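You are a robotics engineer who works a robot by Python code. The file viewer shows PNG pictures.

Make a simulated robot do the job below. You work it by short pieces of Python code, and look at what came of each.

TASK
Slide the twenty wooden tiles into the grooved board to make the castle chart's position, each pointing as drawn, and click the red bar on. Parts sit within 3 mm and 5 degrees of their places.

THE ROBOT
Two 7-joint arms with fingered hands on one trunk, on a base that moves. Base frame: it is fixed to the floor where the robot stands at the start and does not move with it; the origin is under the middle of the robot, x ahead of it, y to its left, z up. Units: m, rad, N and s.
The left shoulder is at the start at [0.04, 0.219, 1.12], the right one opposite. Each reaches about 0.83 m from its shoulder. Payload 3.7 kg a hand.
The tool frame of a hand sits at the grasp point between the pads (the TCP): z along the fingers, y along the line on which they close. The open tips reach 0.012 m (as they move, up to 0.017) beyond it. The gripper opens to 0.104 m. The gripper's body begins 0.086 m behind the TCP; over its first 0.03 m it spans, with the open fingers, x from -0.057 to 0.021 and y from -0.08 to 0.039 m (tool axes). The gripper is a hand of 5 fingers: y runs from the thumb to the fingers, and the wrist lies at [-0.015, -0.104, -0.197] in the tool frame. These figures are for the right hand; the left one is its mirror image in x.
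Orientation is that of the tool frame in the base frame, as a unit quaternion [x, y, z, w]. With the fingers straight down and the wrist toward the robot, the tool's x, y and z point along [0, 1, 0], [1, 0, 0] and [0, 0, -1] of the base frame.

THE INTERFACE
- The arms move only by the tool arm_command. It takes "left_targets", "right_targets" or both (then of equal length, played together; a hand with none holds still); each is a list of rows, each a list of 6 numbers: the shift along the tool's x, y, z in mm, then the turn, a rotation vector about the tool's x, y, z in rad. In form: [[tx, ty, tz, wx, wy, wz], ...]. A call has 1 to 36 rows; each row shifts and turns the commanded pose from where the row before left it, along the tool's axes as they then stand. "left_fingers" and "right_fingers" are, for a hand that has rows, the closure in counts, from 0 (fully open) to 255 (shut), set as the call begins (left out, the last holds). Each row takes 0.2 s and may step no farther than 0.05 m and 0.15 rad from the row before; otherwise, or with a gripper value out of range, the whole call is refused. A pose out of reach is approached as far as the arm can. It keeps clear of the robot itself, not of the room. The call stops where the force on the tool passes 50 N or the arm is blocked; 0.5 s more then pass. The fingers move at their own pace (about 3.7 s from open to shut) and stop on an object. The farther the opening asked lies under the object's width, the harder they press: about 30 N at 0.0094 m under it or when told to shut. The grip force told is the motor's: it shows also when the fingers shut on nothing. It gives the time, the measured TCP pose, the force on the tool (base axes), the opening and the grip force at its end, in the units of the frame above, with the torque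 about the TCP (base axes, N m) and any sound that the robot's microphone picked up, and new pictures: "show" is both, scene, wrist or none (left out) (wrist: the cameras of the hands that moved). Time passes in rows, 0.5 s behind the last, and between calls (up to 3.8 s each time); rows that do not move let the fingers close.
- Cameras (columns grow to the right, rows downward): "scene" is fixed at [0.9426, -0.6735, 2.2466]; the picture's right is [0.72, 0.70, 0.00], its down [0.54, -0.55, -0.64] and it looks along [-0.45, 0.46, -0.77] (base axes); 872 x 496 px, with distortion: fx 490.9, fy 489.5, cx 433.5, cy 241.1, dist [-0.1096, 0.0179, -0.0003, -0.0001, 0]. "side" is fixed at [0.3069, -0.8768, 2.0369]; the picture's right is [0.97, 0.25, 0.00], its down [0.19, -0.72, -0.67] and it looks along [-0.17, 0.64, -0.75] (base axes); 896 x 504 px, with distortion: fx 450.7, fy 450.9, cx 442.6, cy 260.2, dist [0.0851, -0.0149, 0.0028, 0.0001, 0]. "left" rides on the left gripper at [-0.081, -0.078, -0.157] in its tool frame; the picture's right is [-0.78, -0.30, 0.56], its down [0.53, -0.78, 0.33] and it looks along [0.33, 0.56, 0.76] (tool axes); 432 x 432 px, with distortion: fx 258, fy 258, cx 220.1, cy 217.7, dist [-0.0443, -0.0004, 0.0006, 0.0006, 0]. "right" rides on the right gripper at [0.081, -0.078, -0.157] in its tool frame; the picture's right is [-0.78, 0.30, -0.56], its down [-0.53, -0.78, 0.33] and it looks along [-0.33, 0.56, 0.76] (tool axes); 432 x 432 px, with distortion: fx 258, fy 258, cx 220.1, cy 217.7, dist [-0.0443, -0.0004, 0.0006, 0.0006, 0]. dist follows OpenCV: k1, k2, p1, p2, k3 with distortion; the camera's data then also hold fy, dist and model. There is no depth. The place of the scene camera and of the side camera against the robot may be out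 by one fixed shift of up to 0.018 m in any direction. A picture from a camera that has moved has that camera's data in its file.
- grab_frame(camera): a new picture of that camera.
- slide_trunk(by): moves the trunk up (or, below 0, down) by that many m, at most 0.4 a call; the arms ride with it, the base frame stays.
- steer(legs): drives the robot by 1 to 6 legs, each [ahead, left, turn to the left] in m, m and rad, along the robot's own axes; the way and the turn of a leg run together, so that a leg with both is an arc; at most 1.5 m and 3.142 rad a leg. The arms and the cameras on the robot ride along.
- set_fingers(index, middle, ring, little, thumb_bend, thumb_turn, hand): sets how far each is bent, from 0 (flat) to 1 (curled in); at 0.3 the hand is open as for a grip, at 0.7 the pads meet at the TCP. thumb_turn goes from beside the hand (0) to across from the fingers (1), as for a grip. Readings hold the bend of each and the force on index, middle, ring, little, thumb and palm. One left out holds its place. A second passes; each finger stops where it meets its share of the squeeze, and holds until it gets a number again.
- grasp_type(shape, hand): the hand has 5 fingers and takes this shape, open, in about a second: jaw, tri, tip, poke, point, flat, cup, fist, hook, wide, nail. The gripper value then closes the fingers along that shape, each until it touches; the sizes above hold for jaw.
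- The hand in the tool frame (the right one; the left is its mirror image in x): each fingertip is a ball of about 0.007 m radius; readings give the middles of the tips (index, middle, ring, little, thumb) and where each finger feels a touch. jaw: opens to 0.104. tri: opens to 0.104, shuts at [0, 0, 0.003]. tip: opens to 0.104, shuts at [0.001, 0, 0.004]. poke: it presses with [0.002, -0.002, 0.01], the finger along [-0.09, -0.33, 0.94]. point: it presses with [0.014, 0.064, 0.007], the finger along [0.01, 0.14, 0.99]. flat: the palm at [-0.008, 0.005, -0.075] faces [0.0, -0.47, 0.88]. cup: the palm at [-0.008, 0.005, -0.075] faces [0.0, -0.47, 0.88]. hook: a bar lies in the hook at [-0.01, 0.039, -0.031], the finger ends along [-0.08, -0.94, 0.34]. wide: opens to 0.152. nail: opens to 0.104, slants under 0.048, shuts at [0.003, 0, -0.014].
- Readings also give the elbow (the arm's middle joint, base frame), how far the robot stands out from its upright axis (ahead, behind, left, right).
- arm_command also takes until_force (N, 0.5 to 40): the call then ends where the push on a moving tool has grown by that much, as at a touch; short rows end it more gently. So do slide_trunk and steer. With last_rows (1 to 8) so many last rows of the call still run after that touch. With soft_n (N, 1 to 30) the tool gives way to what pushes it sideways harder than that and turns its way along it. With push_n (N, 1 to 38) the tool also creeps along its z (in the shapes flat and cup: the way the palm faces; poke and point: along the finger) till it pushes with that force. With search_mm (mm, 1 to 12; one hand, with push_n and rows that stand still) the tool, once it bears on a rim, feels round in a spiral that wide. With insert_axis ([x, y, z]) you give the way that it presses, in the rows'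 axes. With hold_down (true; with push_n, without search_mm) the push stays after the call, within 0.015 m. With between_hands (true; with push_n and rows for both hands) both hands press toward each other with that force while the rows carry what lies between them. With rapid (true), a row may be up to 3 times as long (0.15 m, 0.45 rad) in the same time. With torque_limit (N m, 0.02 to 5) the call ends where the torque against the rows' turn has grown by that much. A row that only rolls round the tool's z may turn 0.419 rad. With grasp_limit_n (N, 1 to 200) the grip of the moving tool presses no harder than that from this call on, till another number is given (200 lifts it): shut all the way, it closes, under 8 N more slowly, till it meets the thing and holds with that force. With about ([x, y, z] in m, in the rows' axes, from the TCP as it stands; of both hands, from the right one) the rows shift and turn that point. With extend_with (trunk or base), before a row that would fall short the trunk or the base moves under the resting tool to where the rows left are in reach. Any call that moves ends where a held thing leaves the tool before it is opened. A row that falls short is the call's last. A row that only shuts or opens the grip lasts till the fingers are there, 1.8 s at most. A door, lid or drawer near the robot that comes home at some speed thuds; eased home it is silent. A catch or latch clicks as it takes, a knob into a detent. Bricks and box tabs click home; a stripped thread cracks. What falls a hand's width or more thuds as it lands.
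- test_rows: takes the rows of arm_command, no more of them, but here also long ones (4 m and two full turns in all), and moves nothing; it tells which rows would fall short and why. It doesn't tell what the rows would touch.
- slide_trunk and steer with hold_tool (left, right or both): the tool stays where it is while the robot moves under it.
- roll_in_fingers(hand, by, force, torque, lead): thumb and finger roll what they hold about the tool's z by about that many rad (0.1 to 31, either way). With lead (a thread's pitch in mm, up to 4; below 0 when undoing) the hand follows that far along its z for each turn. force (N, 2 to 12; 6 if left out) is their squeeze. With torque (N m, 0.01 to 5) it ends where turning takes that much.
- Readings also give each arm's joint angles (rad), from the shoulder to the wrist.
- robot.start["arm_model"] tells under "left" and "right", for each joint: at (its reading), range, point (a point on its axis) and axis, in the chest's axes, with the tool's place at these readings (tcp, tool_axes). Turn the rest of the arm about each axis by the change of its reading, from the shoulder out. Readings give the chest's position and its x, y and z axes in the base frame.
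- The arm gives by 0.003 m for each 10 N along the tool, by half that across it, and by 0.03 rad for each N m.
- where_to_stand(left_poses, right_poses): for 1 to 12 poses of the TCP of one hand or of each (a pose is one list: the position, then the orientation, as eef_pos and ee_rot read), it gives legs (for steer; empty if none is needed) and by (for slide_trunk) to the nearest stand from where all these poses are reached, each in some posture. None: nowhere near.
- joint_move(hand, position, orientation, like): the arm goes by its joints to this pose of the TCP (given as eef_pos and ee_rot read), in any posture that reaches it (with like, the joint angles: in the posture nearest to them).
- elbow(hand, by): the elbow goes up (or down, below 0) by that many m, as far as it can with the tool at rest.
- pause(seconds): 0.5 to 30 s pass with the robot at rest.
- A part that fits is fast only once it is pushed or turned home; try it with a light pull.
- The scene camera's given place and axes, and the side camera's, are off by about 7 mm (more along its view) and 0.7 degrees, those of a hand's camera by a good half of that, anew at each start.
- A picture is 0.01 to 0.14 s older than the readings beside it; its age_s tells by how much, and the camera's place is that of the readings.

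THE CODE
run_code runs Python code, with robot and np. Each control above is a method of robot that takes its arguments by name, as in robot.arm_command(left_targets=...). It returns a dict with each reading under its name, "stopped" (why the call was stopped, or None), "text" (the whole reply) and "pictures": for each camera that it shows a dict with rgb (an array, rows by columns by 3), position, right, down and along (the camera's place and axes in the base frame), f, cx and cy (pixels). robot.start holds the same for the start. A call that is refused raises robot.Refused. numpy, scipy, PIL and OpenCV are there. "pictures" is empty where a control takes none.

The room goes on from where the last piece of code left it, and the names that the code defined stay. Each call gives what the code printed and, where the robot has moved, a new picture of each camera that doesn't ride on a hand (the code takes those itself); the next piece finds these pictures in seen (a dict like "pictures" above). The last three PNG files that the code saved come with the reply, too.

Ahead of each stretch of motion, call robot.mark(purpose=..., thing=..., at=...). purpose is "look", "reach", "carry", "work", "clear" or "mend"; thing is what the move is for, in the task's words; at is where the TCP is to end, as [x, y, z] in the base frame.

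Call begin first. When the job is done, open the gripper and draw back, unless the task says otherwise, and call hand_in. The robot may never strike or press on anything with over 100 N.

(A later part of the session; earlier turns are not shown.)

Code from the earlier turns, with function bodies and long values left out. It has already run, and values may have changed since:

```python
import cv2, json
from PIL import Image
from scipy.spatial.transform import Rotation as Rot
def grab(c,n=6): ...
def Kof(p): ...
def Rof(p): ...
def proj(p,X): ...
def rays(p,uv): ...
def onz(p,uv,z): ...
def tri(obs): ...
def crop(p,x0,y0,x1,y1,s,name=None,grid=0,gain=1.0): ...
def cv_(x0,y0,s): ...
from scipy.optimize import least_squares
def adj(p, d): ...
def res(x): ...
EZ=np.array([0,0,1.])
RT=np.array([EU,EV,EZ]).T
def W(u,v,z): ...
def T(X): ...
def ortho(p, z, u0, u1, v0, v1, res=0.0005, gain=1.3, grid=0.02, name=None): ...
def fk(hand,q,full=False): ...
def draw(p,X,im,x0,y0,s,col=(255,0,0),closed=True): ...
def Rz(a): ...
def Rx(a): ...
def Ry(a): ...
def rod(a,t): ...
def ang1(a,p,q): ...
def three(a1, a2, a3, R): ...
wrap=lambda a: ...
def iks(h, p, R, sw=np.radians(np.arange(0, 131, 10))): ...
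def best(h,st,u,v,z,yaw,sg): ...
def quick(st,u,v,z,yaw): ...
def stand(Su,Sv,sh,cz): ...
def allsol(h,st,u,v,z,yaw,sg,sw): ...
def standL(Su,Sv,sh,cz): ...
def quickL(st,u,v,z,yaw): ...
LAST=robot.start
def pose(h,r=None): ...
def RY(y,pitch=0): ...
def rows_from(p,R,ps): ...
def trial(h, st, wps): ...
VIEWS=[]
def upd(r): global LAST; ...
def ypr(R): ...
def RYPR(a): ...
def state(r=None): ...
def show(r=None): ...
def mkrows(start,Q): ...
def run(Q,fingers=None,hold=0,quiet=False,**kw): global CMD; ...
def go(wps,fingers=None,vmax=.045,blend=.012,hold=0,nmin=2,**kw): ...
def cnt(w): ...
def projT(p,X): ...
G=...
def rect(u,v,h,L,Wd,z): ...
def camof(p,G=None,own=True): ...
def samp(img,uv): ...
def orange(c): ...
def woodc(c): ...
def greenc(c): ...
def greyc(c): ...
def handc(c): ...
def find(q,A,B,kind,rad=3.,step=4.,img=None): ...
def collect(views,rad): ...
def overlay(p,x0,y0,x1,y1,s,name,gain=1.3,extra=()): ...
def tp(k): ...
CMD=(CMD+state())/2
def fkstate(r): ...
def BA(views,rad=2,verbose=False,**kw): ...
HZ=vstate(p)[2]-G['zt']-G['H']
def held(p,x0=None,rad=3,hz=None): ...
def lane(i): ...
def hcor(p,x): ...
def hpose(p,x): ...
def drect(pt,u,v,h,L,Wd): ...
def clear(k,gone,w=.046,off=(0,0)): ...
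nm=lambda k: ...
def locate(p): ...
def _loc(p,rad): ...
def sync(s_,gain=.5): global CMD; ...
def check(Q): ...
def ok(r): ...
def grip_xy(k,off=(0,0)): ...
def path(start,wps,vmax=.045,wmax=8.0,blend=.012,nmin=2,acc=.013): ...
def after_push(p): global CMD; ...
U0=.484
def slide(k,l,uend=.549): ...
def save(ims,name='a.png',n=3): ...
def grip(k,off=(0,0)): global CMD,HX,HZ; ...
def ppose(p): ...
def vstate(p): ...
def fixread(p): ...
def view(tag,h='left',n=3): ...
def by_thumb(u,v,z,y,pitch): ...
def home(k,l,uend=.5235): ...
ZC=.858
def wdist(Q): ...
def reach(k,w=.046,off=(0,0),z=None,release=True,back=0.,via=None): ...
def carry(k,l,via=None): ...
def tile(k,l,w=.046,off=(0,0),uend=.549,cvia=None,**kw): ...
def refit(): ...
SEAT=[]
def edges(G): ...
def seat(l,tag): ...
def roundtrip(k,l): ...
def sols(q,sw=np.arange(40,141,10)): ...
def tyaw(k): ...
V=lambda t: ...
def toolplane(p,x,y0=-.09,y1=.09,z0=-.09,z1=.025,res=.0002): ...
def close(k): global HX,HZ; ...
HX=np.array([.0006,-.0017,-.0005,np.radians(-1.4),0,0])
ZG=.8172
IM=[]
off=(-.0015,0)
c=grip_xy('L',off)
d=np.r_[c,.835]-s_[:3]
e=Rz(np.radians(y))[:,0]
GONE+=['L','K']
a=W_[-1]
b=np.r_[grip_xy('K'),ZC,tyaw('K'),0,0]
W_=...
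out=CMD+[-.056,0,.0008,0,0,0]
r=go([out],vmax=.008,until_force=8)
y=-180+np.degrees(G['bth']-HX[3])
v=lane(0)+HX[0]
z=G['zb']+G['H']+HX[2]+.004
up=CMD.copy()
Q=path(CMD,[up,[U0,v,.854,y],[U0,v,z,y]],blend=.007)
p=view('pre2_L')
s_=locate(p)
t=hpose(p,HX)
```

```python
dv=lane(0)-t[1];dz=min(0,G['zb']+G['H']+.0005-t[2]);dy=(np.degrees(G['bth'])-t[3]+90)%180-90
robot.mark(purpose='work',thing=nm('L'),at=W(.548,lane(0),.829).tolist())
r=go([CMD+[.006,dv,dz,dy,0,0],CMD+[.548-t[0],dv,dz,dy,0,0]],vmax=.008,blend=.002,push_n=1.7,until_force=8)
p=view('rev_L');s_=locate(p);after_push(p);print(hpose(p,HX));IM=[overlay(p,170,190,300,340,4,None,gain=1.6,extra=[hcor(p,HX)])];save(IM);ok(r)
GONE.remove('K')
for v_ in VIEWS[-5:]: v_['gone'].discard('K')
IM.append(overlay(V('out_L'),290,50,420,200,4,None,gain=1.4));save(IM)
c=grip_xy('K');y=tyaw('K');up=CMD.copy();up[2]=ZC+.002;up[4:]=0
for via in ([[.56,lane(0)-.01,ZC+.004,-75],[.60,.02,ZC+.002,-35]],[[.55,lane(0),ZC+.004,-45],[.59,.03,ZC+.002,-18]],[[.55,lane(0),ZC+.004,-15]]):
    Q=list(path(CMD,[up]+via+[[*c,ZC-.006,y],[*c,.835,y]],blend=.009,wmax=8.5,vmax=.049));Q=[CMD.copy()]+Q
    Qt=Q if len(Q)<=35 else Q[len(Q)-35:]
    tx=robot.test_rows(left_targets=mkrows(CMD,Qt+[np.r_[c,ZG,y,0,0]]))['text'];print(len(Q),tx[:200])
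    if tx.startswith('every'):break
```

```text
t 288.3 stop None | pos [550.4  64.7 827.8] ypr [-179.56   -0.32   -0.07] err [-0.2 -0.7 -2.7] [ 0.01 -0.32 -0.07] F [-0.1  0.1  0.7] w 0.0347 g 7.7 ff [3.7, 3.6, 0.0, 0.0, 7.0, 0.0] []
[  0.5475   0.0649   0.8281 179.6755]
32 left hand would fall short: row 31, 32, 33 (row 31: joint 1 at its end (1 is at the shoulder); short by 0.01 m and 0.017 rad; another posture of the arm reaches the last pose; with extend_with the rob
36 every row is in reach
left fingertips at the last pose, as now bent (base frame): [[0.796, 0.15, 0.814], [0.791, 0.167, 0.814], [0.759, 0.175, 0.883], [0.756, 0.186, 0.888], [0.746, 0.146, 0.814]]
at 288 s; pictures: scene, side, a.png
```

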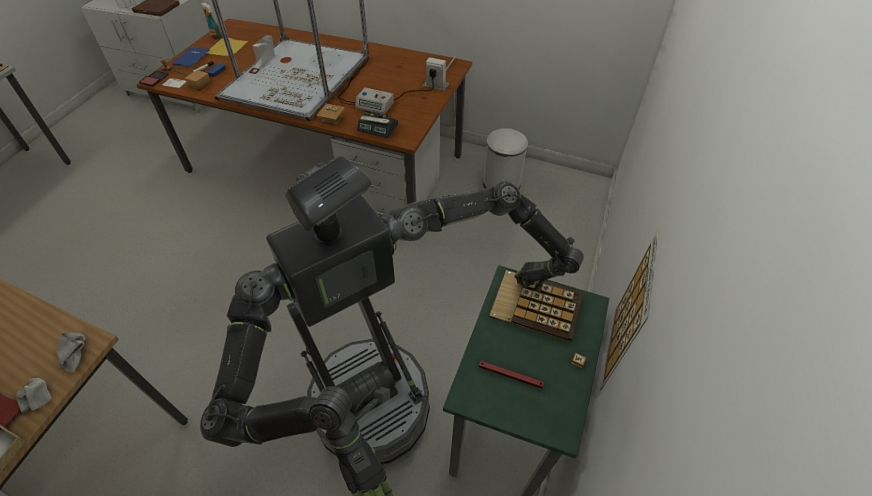

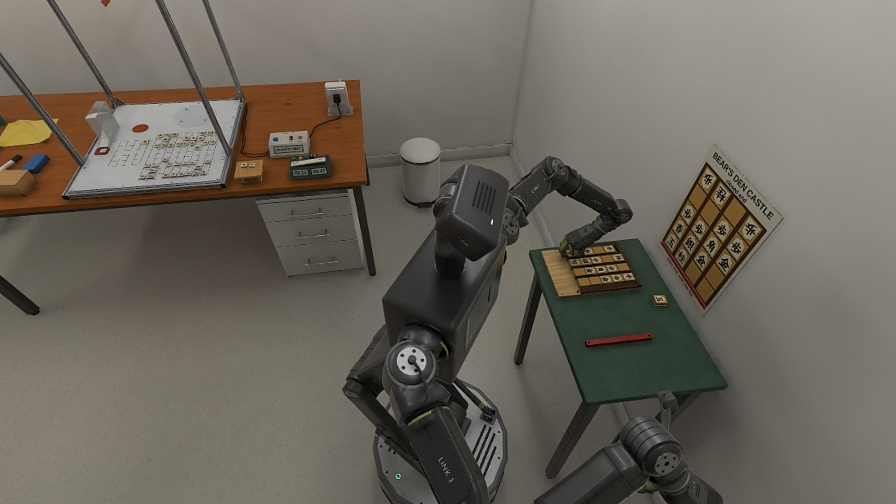

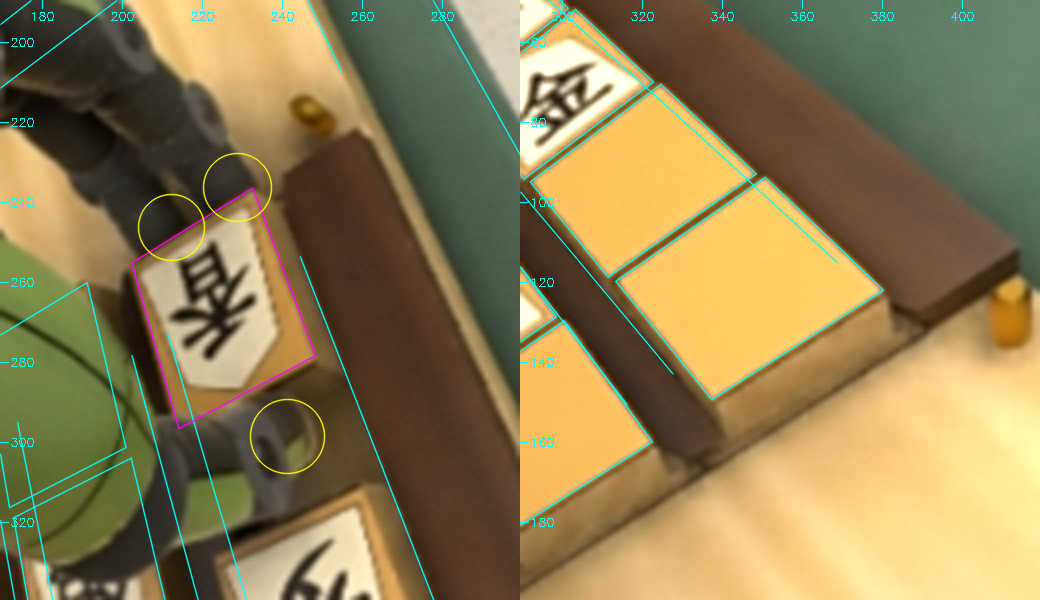

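```python
robot.mark(purpose='reach',thing=nm('K'),at=W(*c,ZG).tolist())
ok(run(Q,fingers=cnt(.046)))
p=view('at_K');s_=locate(p);print(s_,c,p['n'],p['mad'],LAST['left_joint angles'])
overlay(p,120,130,340,380,4,'b.png',gain=1.5)
b=np.r_[U0,lane(0),ZC,0,0,0];a=np.r_[c,ZC,y,0,0]
check([np.r_[c,ZG,y,0,0]]+[a+(b-a)*f for f in np.linspace(0,1,9)]+[np.r_[U0,lane(0),.83,0,0,0],np.r_[.522,lane(0),.83,0,0,0],by_thumb(.5,lane(0),.825,0,-20),by_thumb(.525,lane(0),.825,0,-20)])
```

```text
t 296.5 stop None | pos [ 771.3 -159.9  833.2] ypr [-7.76 -0.16 -0.02] err [ 2.9 -0.5 -1.8] [-0.25 -0.16 -0.02] F [0.1 0.2 0.6] w 0.0463 g 0.0 ff [0.0, 0.1, 0.0, 0.0, 0.0, 0.0] []
[ 0.7704 -0.1605  0.8332 -7.6978 -0.1779 -0.0676] [ 0.7684 -0.1593] 86 0.077204016843088 [0.471, 1.049, -0.51, 1.286, 0.763, -0.901, 0.618]
at 296 s; pictures: scene, side, b.png
```

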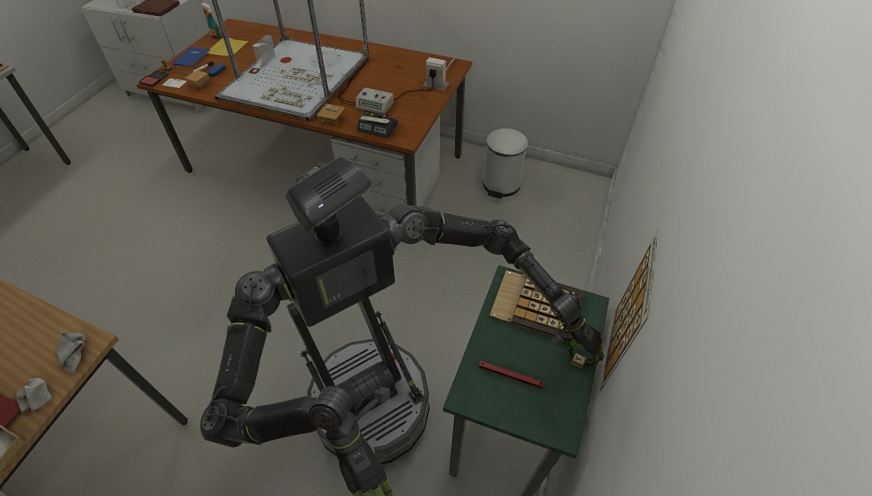

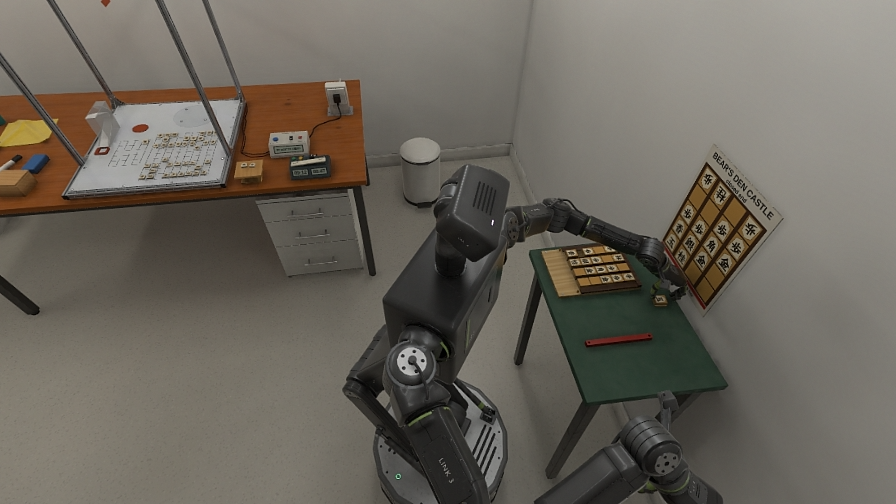

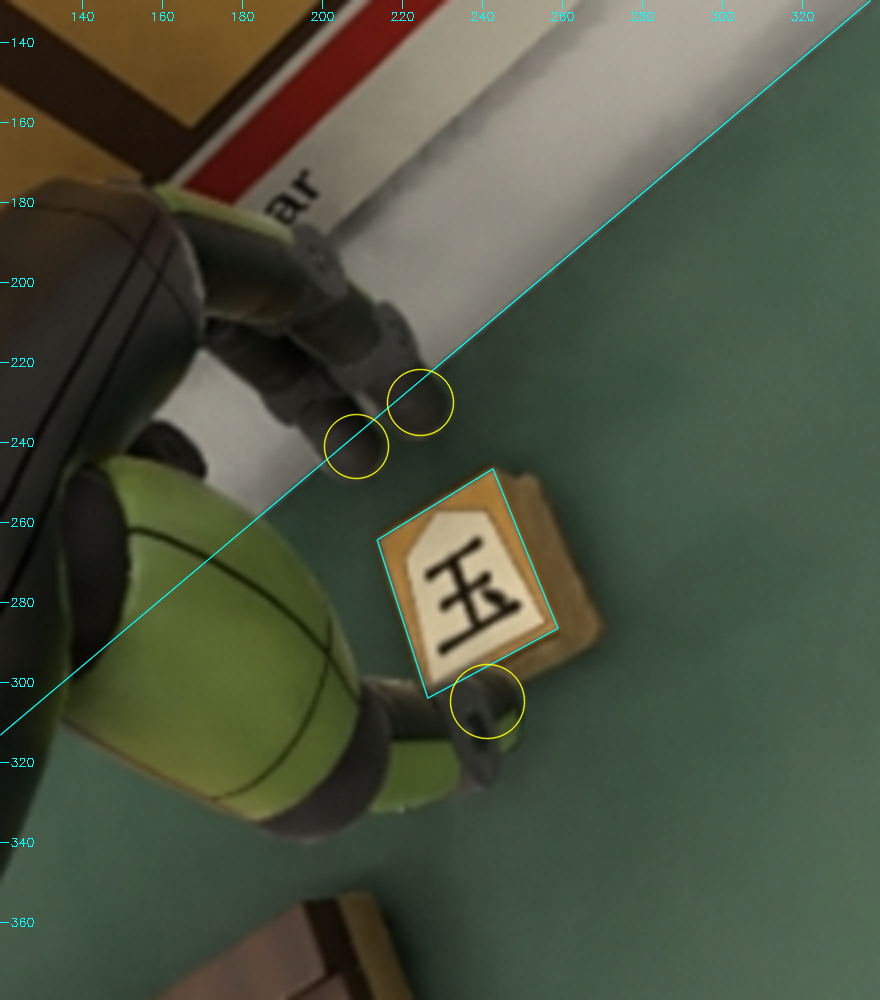

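```python
sync(s_,.85);ok(go([[*c,ZG-.0003,y]]));p=view('at2_K');print(locate(p))
IM=[grip('K')];save(IM)
if HZ>.002: raise RuntimeError('high')
IM.append(carry('K',0));IM.append(slide('K',0,.521));save(IM)
p=home('K',0,.525);seat(0,'home_K');refit();refit()
print([(k,round(G[k+'u']*1000,1),round(G[k+'v']*1000,1)) for k in SEAT])
ortho(camof(p),G['zs'],.47,.75,-.12,.12,res=.0003,grid=.01,name='b.png');
```

```text
t 297.3 stop None | pos [ 767.1 -159.1  818.1] ypr [-7.03 -0.05 -0.25] err [-1.3  0.3  1.2] [ 0.48 -0.05 -0.25] F [-0.2 -0.4 -0.4] w 0.0463 g 0.1 ff [0.0, 0.0, 0.0, 0.1, 0.1, 0.0] []
[ 0.7675 -0.1594  0.8178 -7.1119 -0.0174 -0.0694]
t 298.8 stop None | pos [ 767.1 -159.1  818.4] ypr [-7.12 -0.07 -0.09] err [-1.2  0.3  1.5] [ 0.39 -0.07 -0.09] F [-0.5  0.3  0.7] w 0.0329 g 8.2 ff [3.9, 4.1, 0.1, 0.0, 8.0, 0.0] []
 held [ 1.3 -1.   1.1] 0.16 (array([16,  4, 20, 17]), 0.18) [[-0.0096, 0.0181, 0.0039], [0.0081, 0.0181, 0.0045], None, None, [0.0004, -0.0202, 0.0037]]
 wrist min 0.337
t 302.5 stop None | pos [485.2  62.6 833.9] ypr [-0.38  0.13  0.19] err [ 1.2 -1.2 -0. ] [-0.13  0.13  0.19] F [ 0.5 -0.2 -0.4] w 0.0329 g 8.1 ff [3.9, 3.9, 0.1, 0.0, 7.8, 0.1] []
 tile off lane 0.0 mm, over floor 2.3 mm, yaw -0.18 391 0.14 q [0.637, 2.019, -1.878, 2.066, -0.525, -0.457, 2.501]
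t 304.5 stop None | pos [523.6  64.3 830.1] ypr [-0.38  0.13  0.19] err [ 1.3  0.4 -2.1] [-0.23  0.13  0.19] F [-0.3  0.3  1.6] w 0.0326 g 8.7 ff [3.9, 4.7, 0.0, 0.0, 7.8, 0.0] []
 tile [ 0.5216  0.0652  0.8281 -0.2267] 0.06511271908341754
t 308.0 stop None | pos [549.1  63.4 839.1] ypr [  0.25 -19.94  -0.11] err [-1.5 -0.4  0.7] [ 0.25  0.06 -0.11] F [-2.2  0.8  0.7] w 0.0435 g 0.1 ff [0.0, 0.1, 0.1, 0.0, 2.4, 0.1] []
[  0.55     0.0642   0.8387   0.2632 -19.7991  -0.1726] thumb [0.5218 0.0639 0.8254] [[-0.0094, 0.0277, 0.0038], [0.0093, 0.029, 0.0034], [0.0254, -0.0075, -0.0562], [0.0369, -0.007, -0.0623], [-0.0001, -0.0311, 0.0029]] [None, None, None, None, [0.0, -0.025, 0.0049]]
{'left3': -1.6, 'left4': -2.3, 'left5': -6.6, 'bv': 0.8, 'zb': 812.7} apron edge 0.4513
{'left3': -1.6, 'left4': -2.3, 'left5': -6.6, 'bv': 0.8, 'zb': 812.7} apron edge 0.4513
[('Z30', 698.3, -63.9), ('Z31', 659.9, -63.9), ('Z32', 621.8, -64.0), ('Z33', 583.9, -64.0), ('Z34', 545.8, -63.9), ('Z20', 698.3, -21.0), ('Z21', 660.2, -21.0), ('Z22', 621.8, -21.0), ('Z23', 583.9, -20.9), ('Z24', 545.9, -20.9), ('Z10', 698.4, 22.0), ('Z11', 660.4, 22.0), ('Z12', 621.8, 22.0), ('Z13', 584.0, 22.0), ('Z14', 545.9, 22.2), ('Z00', 699.4, 64.8), ('Z01', 660.1, 64.9), ('Z02', 621.5, 64.7), ('Z03', 584.5, 65.1), ('Z04', 546.2, 65.4)]
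at 308 s; pictures: scene, side, a.png, b.png
```

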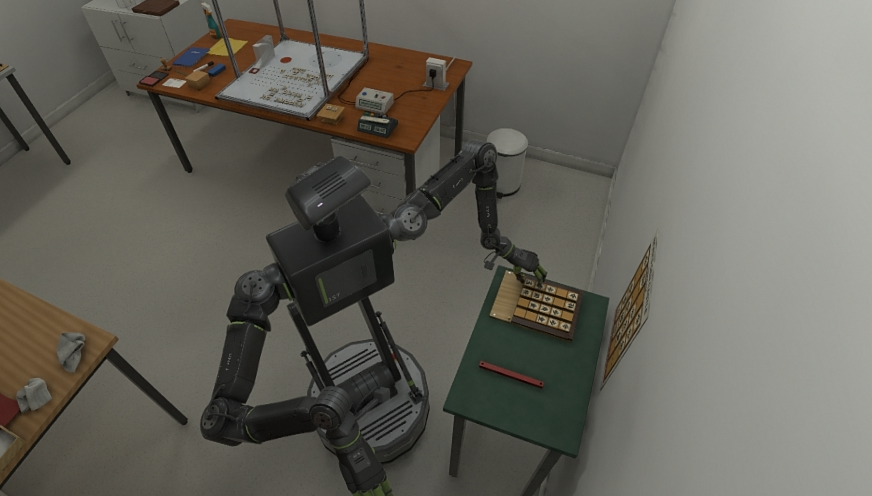

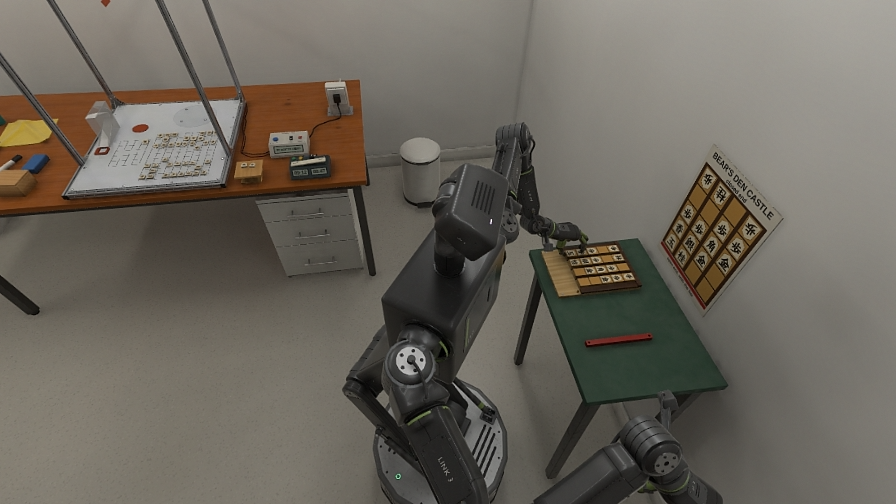

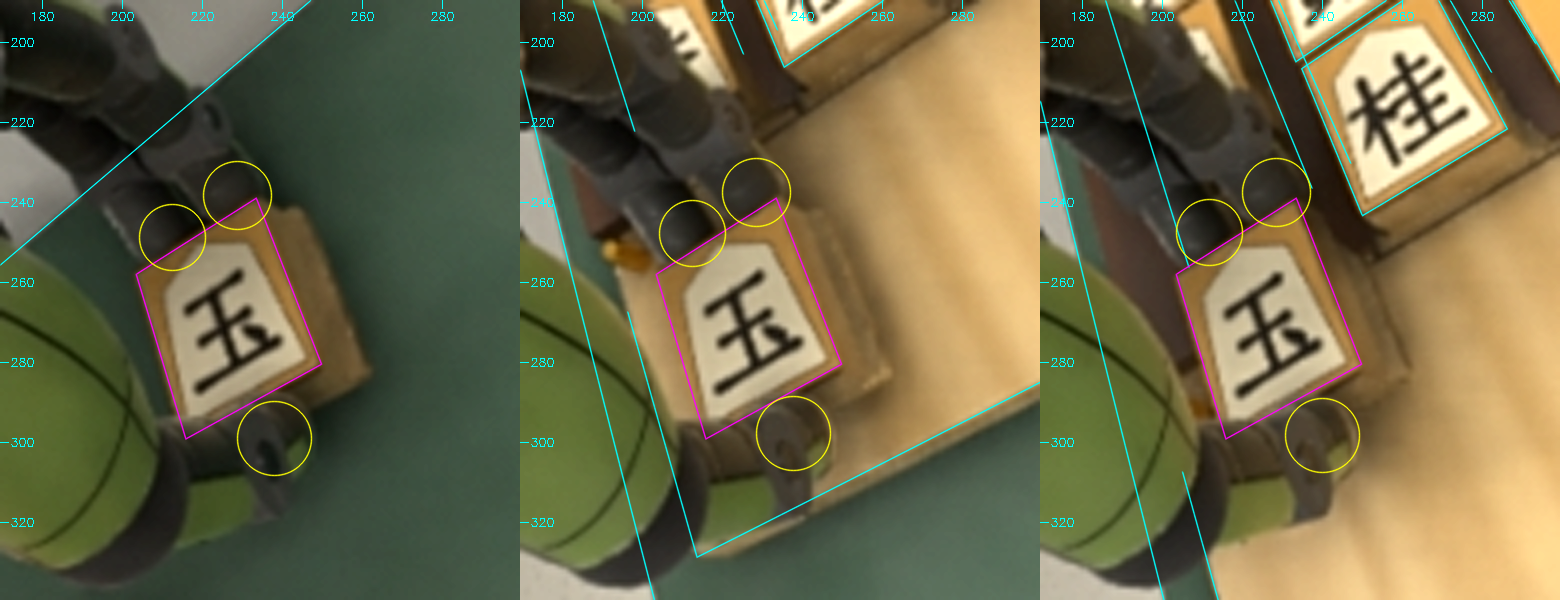

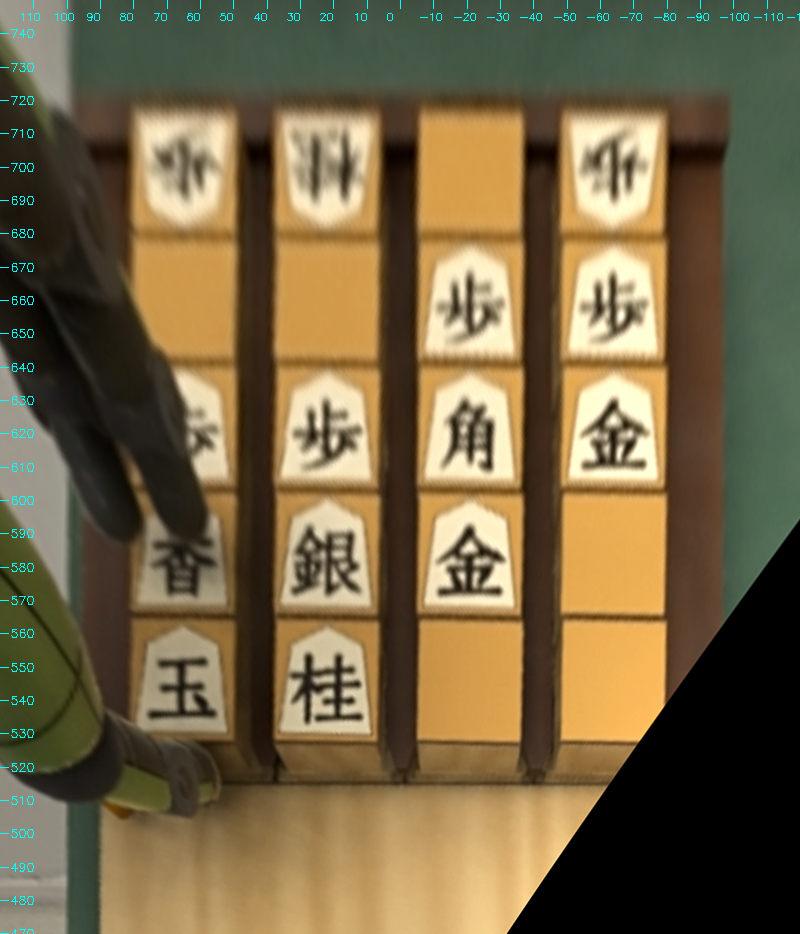

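```python
def vplane(p,c,half=.012,z0=.808,z1=.832,res=.00008):
    q=camof(p);d=np.r_[c-T(q['position'])[:2],0];d/=np.linalg.norm(d);e=np.cross(d,EZ)
    A,Z=np.meshgrid(np.arange(-half,half,res),np.arange(z1,z0,-res))
    X=np.r_[c,0]+A.ravel()[:,None]*e+Z.ravel()[:,None]*EZ
    uv=projT(q,X).astype(np.float32).reshape(*A.shape,2)
    im=np.clip(cv2.remap(p['rgb'],uv[...,0],uv[...,1],cv2.INTER_CUBIC)*1.5,0,255).astype(np.uint8)
    for zz in range(0,17,2):
        v=int((z1-G['zb']-zz/1000)/res);cv2.line(im,(0,v),(60,v),(0,255,255),1);cv2.putText(im,str(zz),(2,v-2),0,.4,(0,255,255),1)
    cv2.line(im,(im.shape[1]//2,0),(im.shape[1]//2,im.shape[0]),(0,255,255),1)
    el=np.degrees(np.arctan2(q['position'][2]-.818,np.linalg.norm(c-T(q['position'])[:2])))
    cv2.putText(im,'%s %d'%(p['tag'],el),(90,290),0,.5,(255,255,255),1);return im
PR=np.array([.5175,G['bv']-.094]);PL=np.array([.5178,G['bv']+.094])
save([vplane(V(t),PR) for t in ['at_N1','grip_N1','home_B5','pre_S','at_P1']]+[vplane(V(t),PL) for t in ['in_P4','home_B5','pre2_L','rev_L','loose_B6']],n=5)
ims=[ortho(camof(V(t)),G['zbar'],u-.02,u+.02,G['rv']-.02,G['rv']+.02,res=.0001,grid=.005,gain=1.5)[:400,:400] for t,u in [('at_P3',.484),('at_G1',.484),('at_P6',.484),('at_A',.671),('at_B3',.671),('at_N2',.671)]]
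save(ims,'b.png');print({k:G[k] for k in ['ru','rv','rth','rl','rwid','zbar','zb','zs','bv','bth']})
```

```text
{'ru': 0.5779326245110977, 'rv': -0.2814035208787999, 'rth': -0.005371028615939036, 'rl': 0.20402961860231592, 'rwid': 0.01596801994692998, 'zbar': 0.817004306930104, 'zb': 0.812737835783308, 'zs': 0.8289284474314773, 'bv': 0.0007690956607874548, 'bth': -0.0020963024746999404}
at 308 s; pictures: a.png, b.png
```

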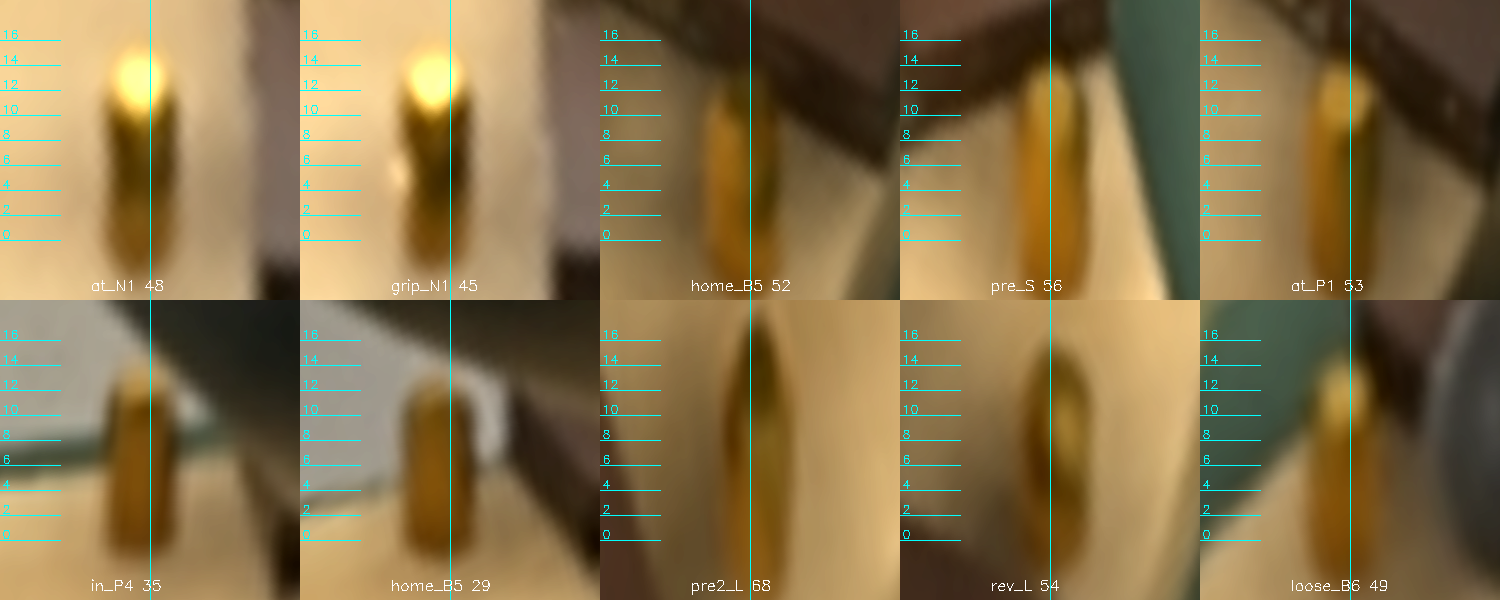

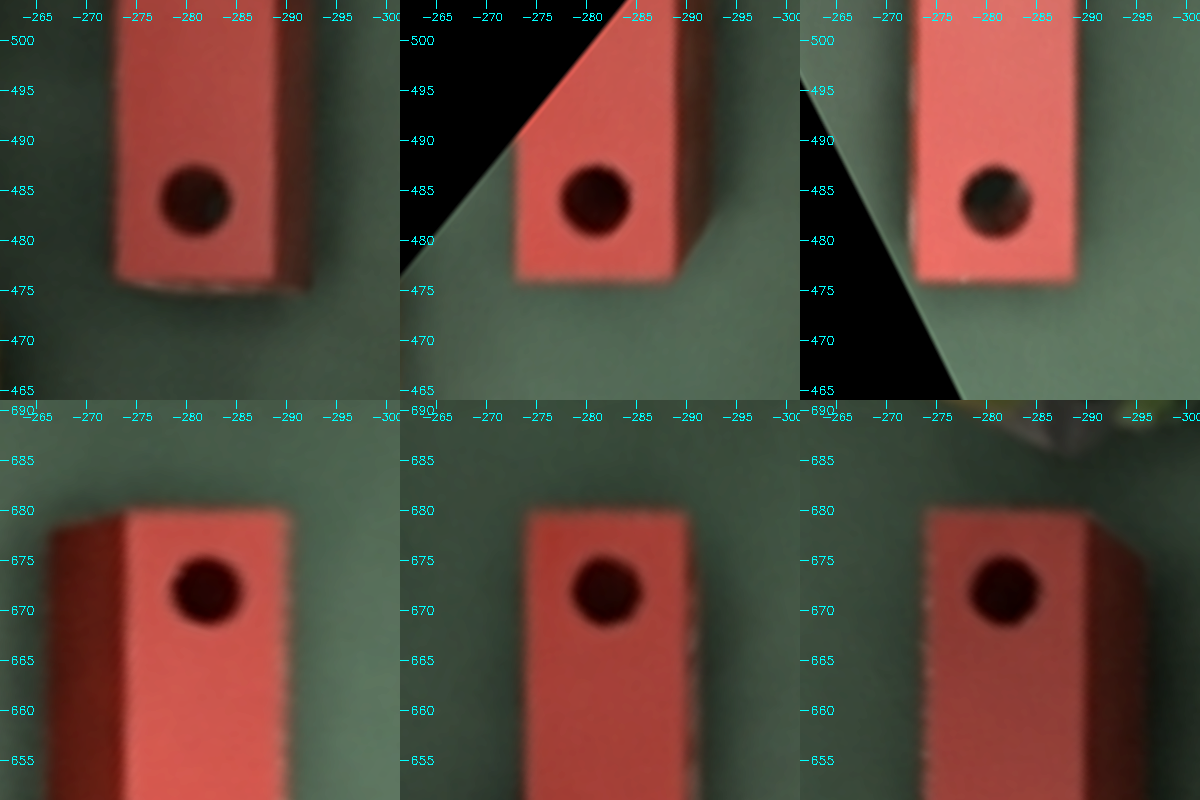

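```python
def pinfit(c,obs):
    A=[];b=[]
    for t,o in obs:
        d=c-T(camof(V(t))['position'])[:2];d/=np.linalg.norm(d);A.append([d[1],-d[0]]);b.append(o/1000)
    x=np.linalg.lstsq(np.array(A),np.array(b),rcond=None)[0];print(x*1000,(np.array(A)@x-b)*1000);return c+x
PR2=pinfit(PR,[('at_N1',-.75),('grip_N1',-1.1),('home_B5',-.8),('pre_S',.2),('at_P1',-.7)])
PL2=pinfit(PL,[('in_P4',-.7),('home_B5',-.8),('pre2_L',.75),('rev_L',.7),('loose_B6',-.35)])
print(PR2,PL2,np.linalg.norm(PL2-PR2),G['bu']-G['ap'],G['Z24u'])
PINU=(PR2[0]+PL2[0])/2-G['Z24u']
yb=-90+np.degrees(G['rth']);cb=np.array([G['ru'],G['rv']])+Rz(np.radians(yb))[:2,:2]@[.0008,-.0007];zg=.8172
up=CMD.copy();up[2]=ZC;up[0]-=.003;up[4:]=0
Q=list(path(CMD,[up,[*cb,ZC-.006,yb,-3],[*cb,zg+.016,yb,-3]],blend=.007))[:-1]+[np.r_[cb,zg+d,yb,-3,0] for d in (.014,.006,.0015,0)]
a=np.r_[cb,ZC,yb,-3,0];b=np.r_[.519,0,ZC,0,-3,0]
check(Q+[a+(b-a)*f for f in np.linspace(0,1,6)]+[np.r_[.519,0,.83,0,-3,0]])
robot.mark(purpose='reach',thing='red bar',at=W(*cb,zg).tolist())
ok(run(Q,fingers=cnt(.028)))
p=view('at_bar');s_=locate(p);print(s_,cb,p['n'],p['mad'],LAST['left_joint angles'],LAST['left_fingertips'])
overlay(p,0,0,432,432,2,'a.png',gain=1.4);
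```

```text
[-0.9776  0.2034] [-0.2209  0.1291  0.1531 -0.1201 -0.0267]
[-0.6476  0.2854] [ 0.0106  0.0925 -0.0652 -0.1578 -0.3083]
[ 0.5165 -0.093 ] [0.5172 0.0951] 0.18808309361718606 0.45126274146650197 0.5458825506495512
t 315.6 stop None | pos [ 578.1 -280.5  816.9] ypr [-90.12  -2.79  -0.1 ] err [ 0.8  1.7 -0.3] [ 0.18  0.21 -0.1 ] F [-0.3 -0.9 -0.2] w 0.0281 g 0.1 ff [0.0, 0.0, 0.0, 0.0, 0.1, 0.1] []
[  0.5751  -0.2819   0.8164 -90.0551  -2.8128  -0.2055] [ 0.5772 -0.2822] 53 0.06830874226575114 [0.492, 1.197, -0.862, 1.606, 1.789, -0.752, -0.944] [[-0.0089, 0.0215, 0.0042], [0.0089, 0.02, 0.0039], [0.0243, -0.0067, -0.055], [0.0356, -0.0082, -0.0618], [0.0006, -0.0217, 0.0027]]
at 316 s; pictures: scene, side, a.png
```

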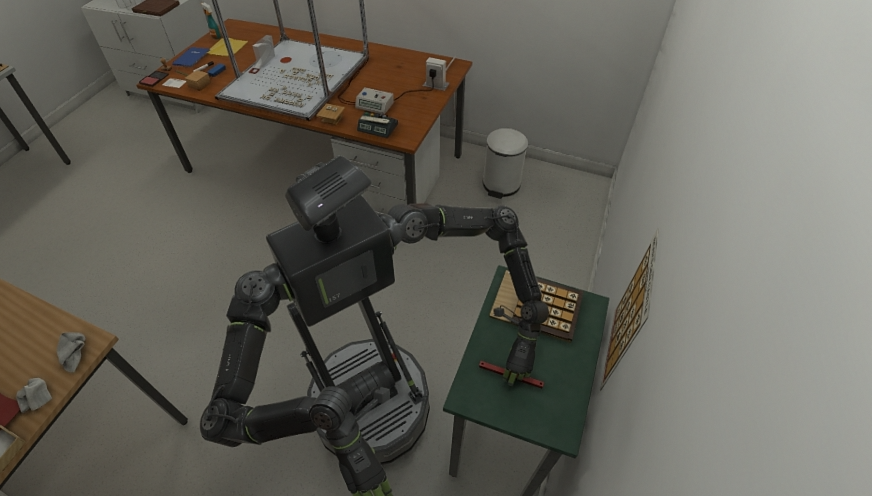

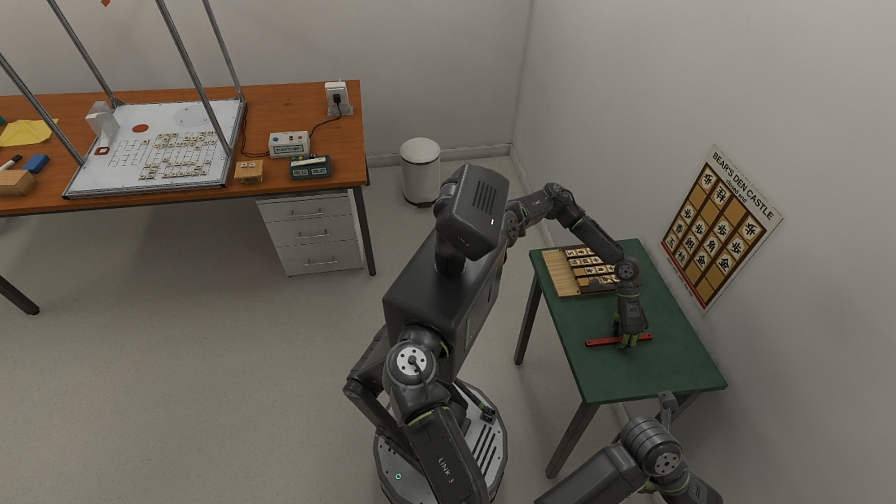

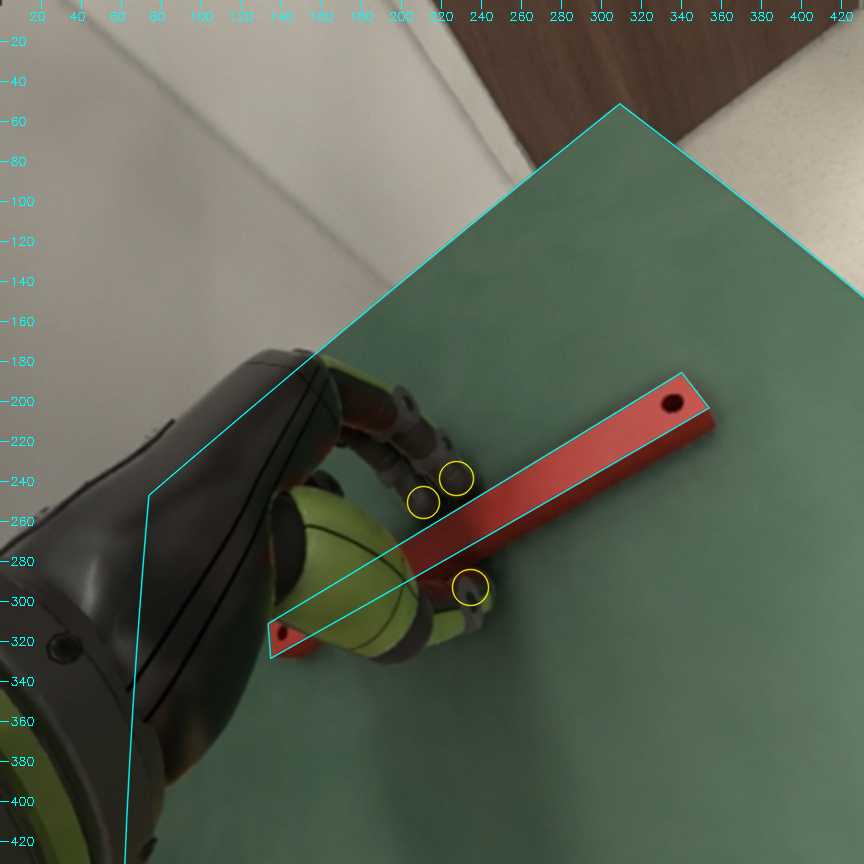

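```python
ok(run([CMD+[.0018,0,.0006,0,0,0]],fingers=255,hold=3,grasp_limit_n=10))
GONE.append('bar');p=view('grip_bar');s_=locate(p);sync(s_);print(s_,LAST.get('left_touch'),LAST['left_fingertips'])
def barfit(p,x0,rad=4,sig=(.01,.01,.003,.1,.03,.02)):
    # x: centre of the top face, yaw, tilt along, roll; in the table frame
    q=camof(p);img=p['rgb'].astype(np.float32);x=np.array(x0,float);mu=x.copy()
    red=img[...,0]-1.45*img[...,1];f3=np.dstack([-red*1.5]*3)
    tr=lambda x,X:X@Rot.from_euler('ZYX',x[3:]).as_matrix().T+x[:3]
    C=rect(0,0,0,.204,.016,0);HO=np.array([[.094,0,0],[-.094,0,0]])
    for rd in (rad,3,2,1.5):
        c=tr(x,C);D=[]
        for i in range(4):
            A,B=c[i],c[(i+1)%4];facing=(T(q['position'])-A)@np.cross(EZ,B-A)<0
            for f in find(q,A,B,'held',rd,3,-img if facing else f3):
                s0=(C[i]+(C[(i+1)%4]-C[i])*f[0])[0]
                if s0<-.018:D.append((i,*f))
        hs=[]
        for h in HO:
            a=np.arange(-.0056,.0057,.0002);A_,B_=np.meshgrid(a,a);m=np.hypot(A_,B_)<.0056;X=h+np.c_[A_[m],B_[m],0*A_[m]]
            val=samp(img,projT(q,tr(x,X)))[:,0];lo,hi=np.percentile(val,8),np.percentile(val,65);w=np.clip(((hi-val)/(hi-lo)-.35)/.4,0,1)
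            hs.append(projT(q,tr(x,(X*w[:,None]).sum(0)/w.sum()))[0])
        I=np.array([d[0] for d in D]);t=np.array([d[1] for d in D])[:,None];uv=np.array([d[2] for d in D]);n=np.array([d[3] for d in D])
        def f(x):
            c=tr(x,C);return np.r_[((projT(q,c[I]+(c[(I+1)%4]-c[I])*t)-uv)*n).sum(1)/.6,(projT(q,tr(x,HO))-hs).ravel()/.25,(x-mu)/sig]
        s=least_squares(f,x,loss='soft_l1',x_scale=.001);x=s.x
    print('  bar',np.round(x[:3]*1000,2),np.round(np.degrees(x[3:]),2),np.bincount(I,minlength=4),'mad',np.median(abs(s.fun[:-10])).round(2),'holes',s.fun[-10:-6]*.25)
    return x,tr(x,C),tr(x,HO)
xb,cb_,hb=barfit(p,[G['ru'],G['rv'],G['zbar'],G['rth'],0,0])
def rel(p,x):
    s_=vstate(p);R=RYPR(s_[3:]);return R.T@(x[:3]-s_[:3]),R.T@Rot.from_euler('ZYX',x[3:]).as_matrix()
def unrel(p,re):
    s_=vstate(p);R=RYPR(s_[3:]);return np.r_[s_[:3]+R@re[0],Rot.from_matrix(R@re[1]).as_euler('ZYX')]
RE=rel(p,xb);print(RE[0])
overlay(p,110,160,380,350,4,'a.png',gain=1.4,extra=[cb_])
PC=(PR2+PL2)/2;PA=np.pi/2+(G['bth']+np.arctan2(-(PL2-PR2)[0],(PL2-PR2)[1]))/2
def tool_for(h,re):
    R=Rz(PA)@re[1].T;return np.r_[np.r_[PC,G['zb']+.016+h]-R@re[0],ypr(R)]
tg=tool_for(.018,RE);print(tg)
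if not(.008<LAST['left_width']<.018) or abs(tg[3])>4 or abs(tg[5])>1.5: raise RuntimeError('look')
tg[4]=-3;up=CMD.copy();up[2]=.866;ov=tg.copy();ov[2]=.866
Q=path(CMD,[up,ov,tg],blend=.007,acc=.010);check(Q)
robot.mark(purpose='carry',thing='red bar',at=(RT@tool_for(.010,RE)[:3]).tolist())
ok(run(Q))
p=view('pre_bar');s_=locate(p);print(s_,p['n'],p['mad'],LAST['left_joint angles'],LAST.get('left_touch'))
xb,cb_,hb=barfit(p,unrel(p,RE));print('holes',hb,'pins',PL2,PR2,rel(p,xb)[0])
overlay(p,110,160,380,350,4,'b.png',gain=1.4,extra=[cb_]);
```

```text
t 316.9 stop None | pos [ 579.  -281.8  818. ] ypr [-90.01  -2.79  -0.1 ] err [0.  0.4 0.2] [ 0.3   0.21 -0.1 ] F [ 0.3 -0.8 -0.6] w 0.0094 g 9.8 ff [5.3, 3.5, 0.0, 0.0, 8.9, 0.0] []
[  0.578   -0.2823   0.8187 -89.9605  -2.7706  -0.0308] [[-0.0084, 0.0074, 0.004], [0.0087, 0.0088, 0.0046], None, None, [-0.0006, -0.0076, 0.0038]] [[-0.0096, 0.0127, 0.0049], [0.0094, 0.0139, 0.0035], [0.0244, -0.0067, -0.0579], [0.037, -0.0076, -0.0631], [0.0003, -0.0125, 0.0031]]
  bar [ 578.18 -282.68  816.49] [-0.77 -0.05  0.47] [33  8 31  0] mad 0.17 holes [0.138  0.4287 0.1672 0.0129]
[0.0002 0.0003 0.0022]
[ 0.5164  0.0008  0.8489  0.6556 -3.2435 -0.0842]
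t 321.5 stop None | pos [518.8   0.9 847.4] ypr [ 0.7  -3.05 -0.06] err [ 2.4  0.1 -1.5] [ 0.04 -0.05  0.02] F [ 0.6 -0.7 -0.3] w 0.0097 g 10.1 ff [6.1, 4.1, 0.0, 0.0, 10.2, 0.0] []
[ 0.5183  0.0012  0.8463  0.6409 -3.0075 -0.0342] 357 0.14417014745904536 [1.279, 2.049, -2.128, 2.169, 0.115, -0.607, 1.691] [[-0.009, 0.0081, 0.0046], [0.0088, 0.0081, 0.0036], None, None, [0.0, -0.0084, 0.0035]]
  bar [518.47   1.86 844.62] [88.5  -0.95  0.97] [27  8 31  0] mad 0.31 holes [ 0.1571  0.515   0.0974 -0.0265]
holes [[ 0.5209  0.0958  0.8462]
 [ 0.516  -0.0921  0.8431]] pins [0.5172 0.0951] [ 0.5165 -0.093 ] [0.0007 0.0001 0.0017]
at 322 s; pictures: scene, side, a.png, b.png
```

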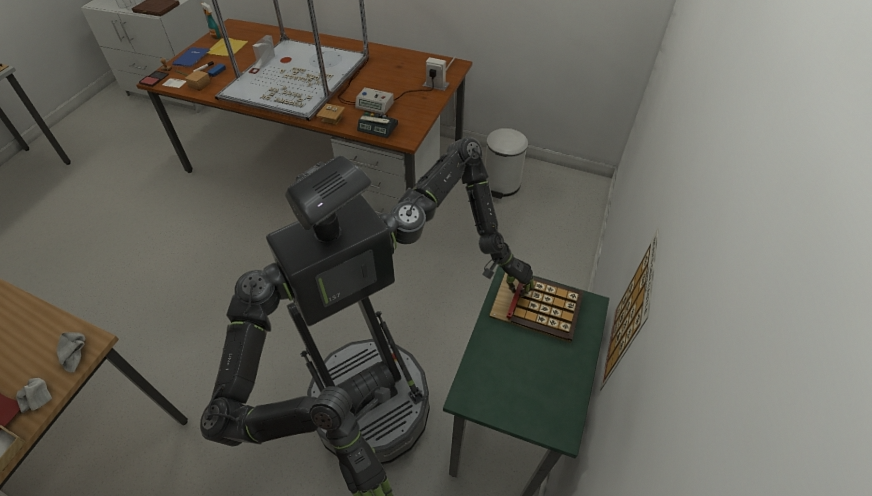

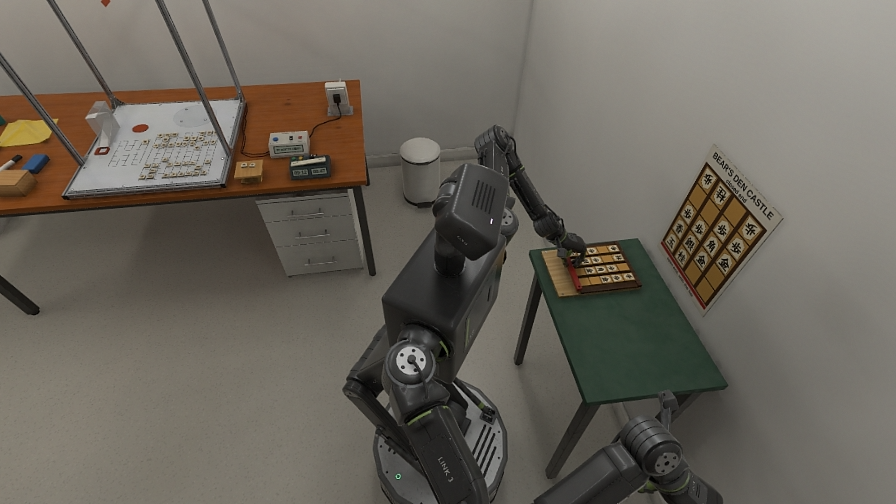

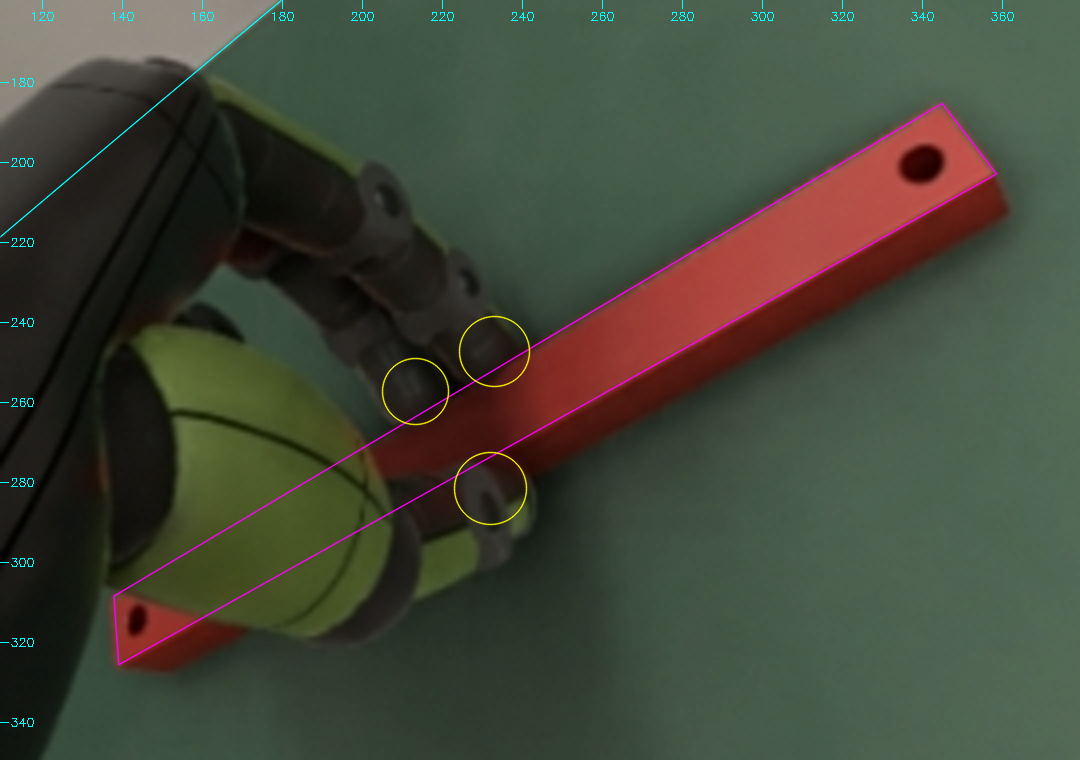

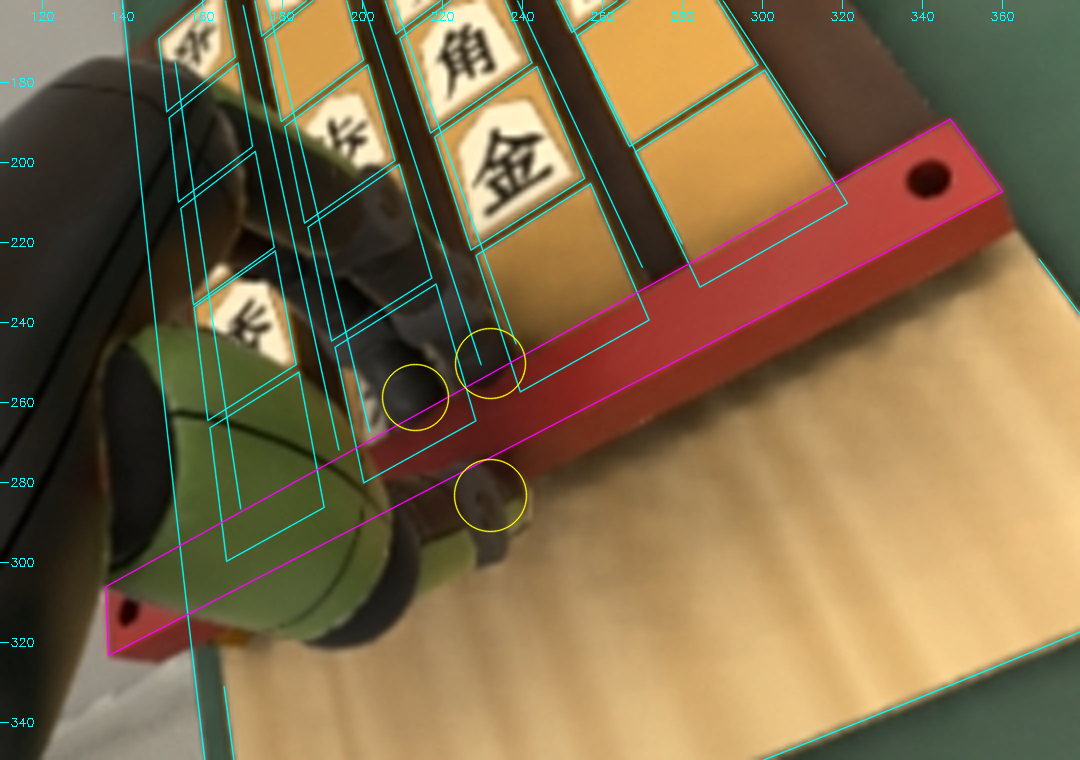

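```python
xb[5]=0;RE=rel(p,xb);tg=tool_for(.0142,RE);d=tg-s_;print(d)
ok(go([CMD+d],nmin=3))
p=view('pre2_bar',n=5);s_=locate(p);print(s_,p['n'],p['mad'],LAST.get('left_touch'))
xb,cb_,hb=barfit(p,unrel(p,RE),sig=(.01,.0007,.0007,.1,.03,.005));print('holes - pins',(hb[:,:2]-[PL2,PR2])*1000,'bottom over floor',(hb[:,2]-.016-G['zb'])*1000,rel(p,xb)[0])
overlay(p,110,160,380,350,4,'b.png',gain=1.4,extra=[cb_,cb_-[0,0,.016]]);
```

```text
[-0.0016 -0.0008 -0.0017  1.3953  0.0361 -0.9544]
t 322.3 stop None | pos [518.2  -0.7 846.6] ypr [ 1.65 -3.16 -1.1 ] err [ 3.4 -0.7 -0.6] [-0.4  -0.2  -0.07] F [-0.3  1.3 -0.2] w 0.0097 g 10.3 ff [6.2, 4.2, 0.0, 0.1, 10.3, 0.1] []
[ 0.5176 -0.0004  0.8456  1.6195 -3.2477 -1.0002] 357 0.13832466913457286 [[-0.0081, 0.0072, 0.0045], [0.0089, 0.0098, 0.0029], None, None, [0.0004, -0.0082, 0.0042]]
  bar [517.9    0.17 843.62] [89.56 -0.2  -0.2 ] [30  8 31  0] mad 0.31 holes [ 0.1341  0.5447  0.1442 -0.0492]
holes - pins [[ 1.4639 -0.8851]
 [ 0.6595 -0.7964]] bottom over floor [15.2201 14.5484] [0.0006 0.0002 0.002 ]
at 322 s; pictures: scene, side, b.png
```

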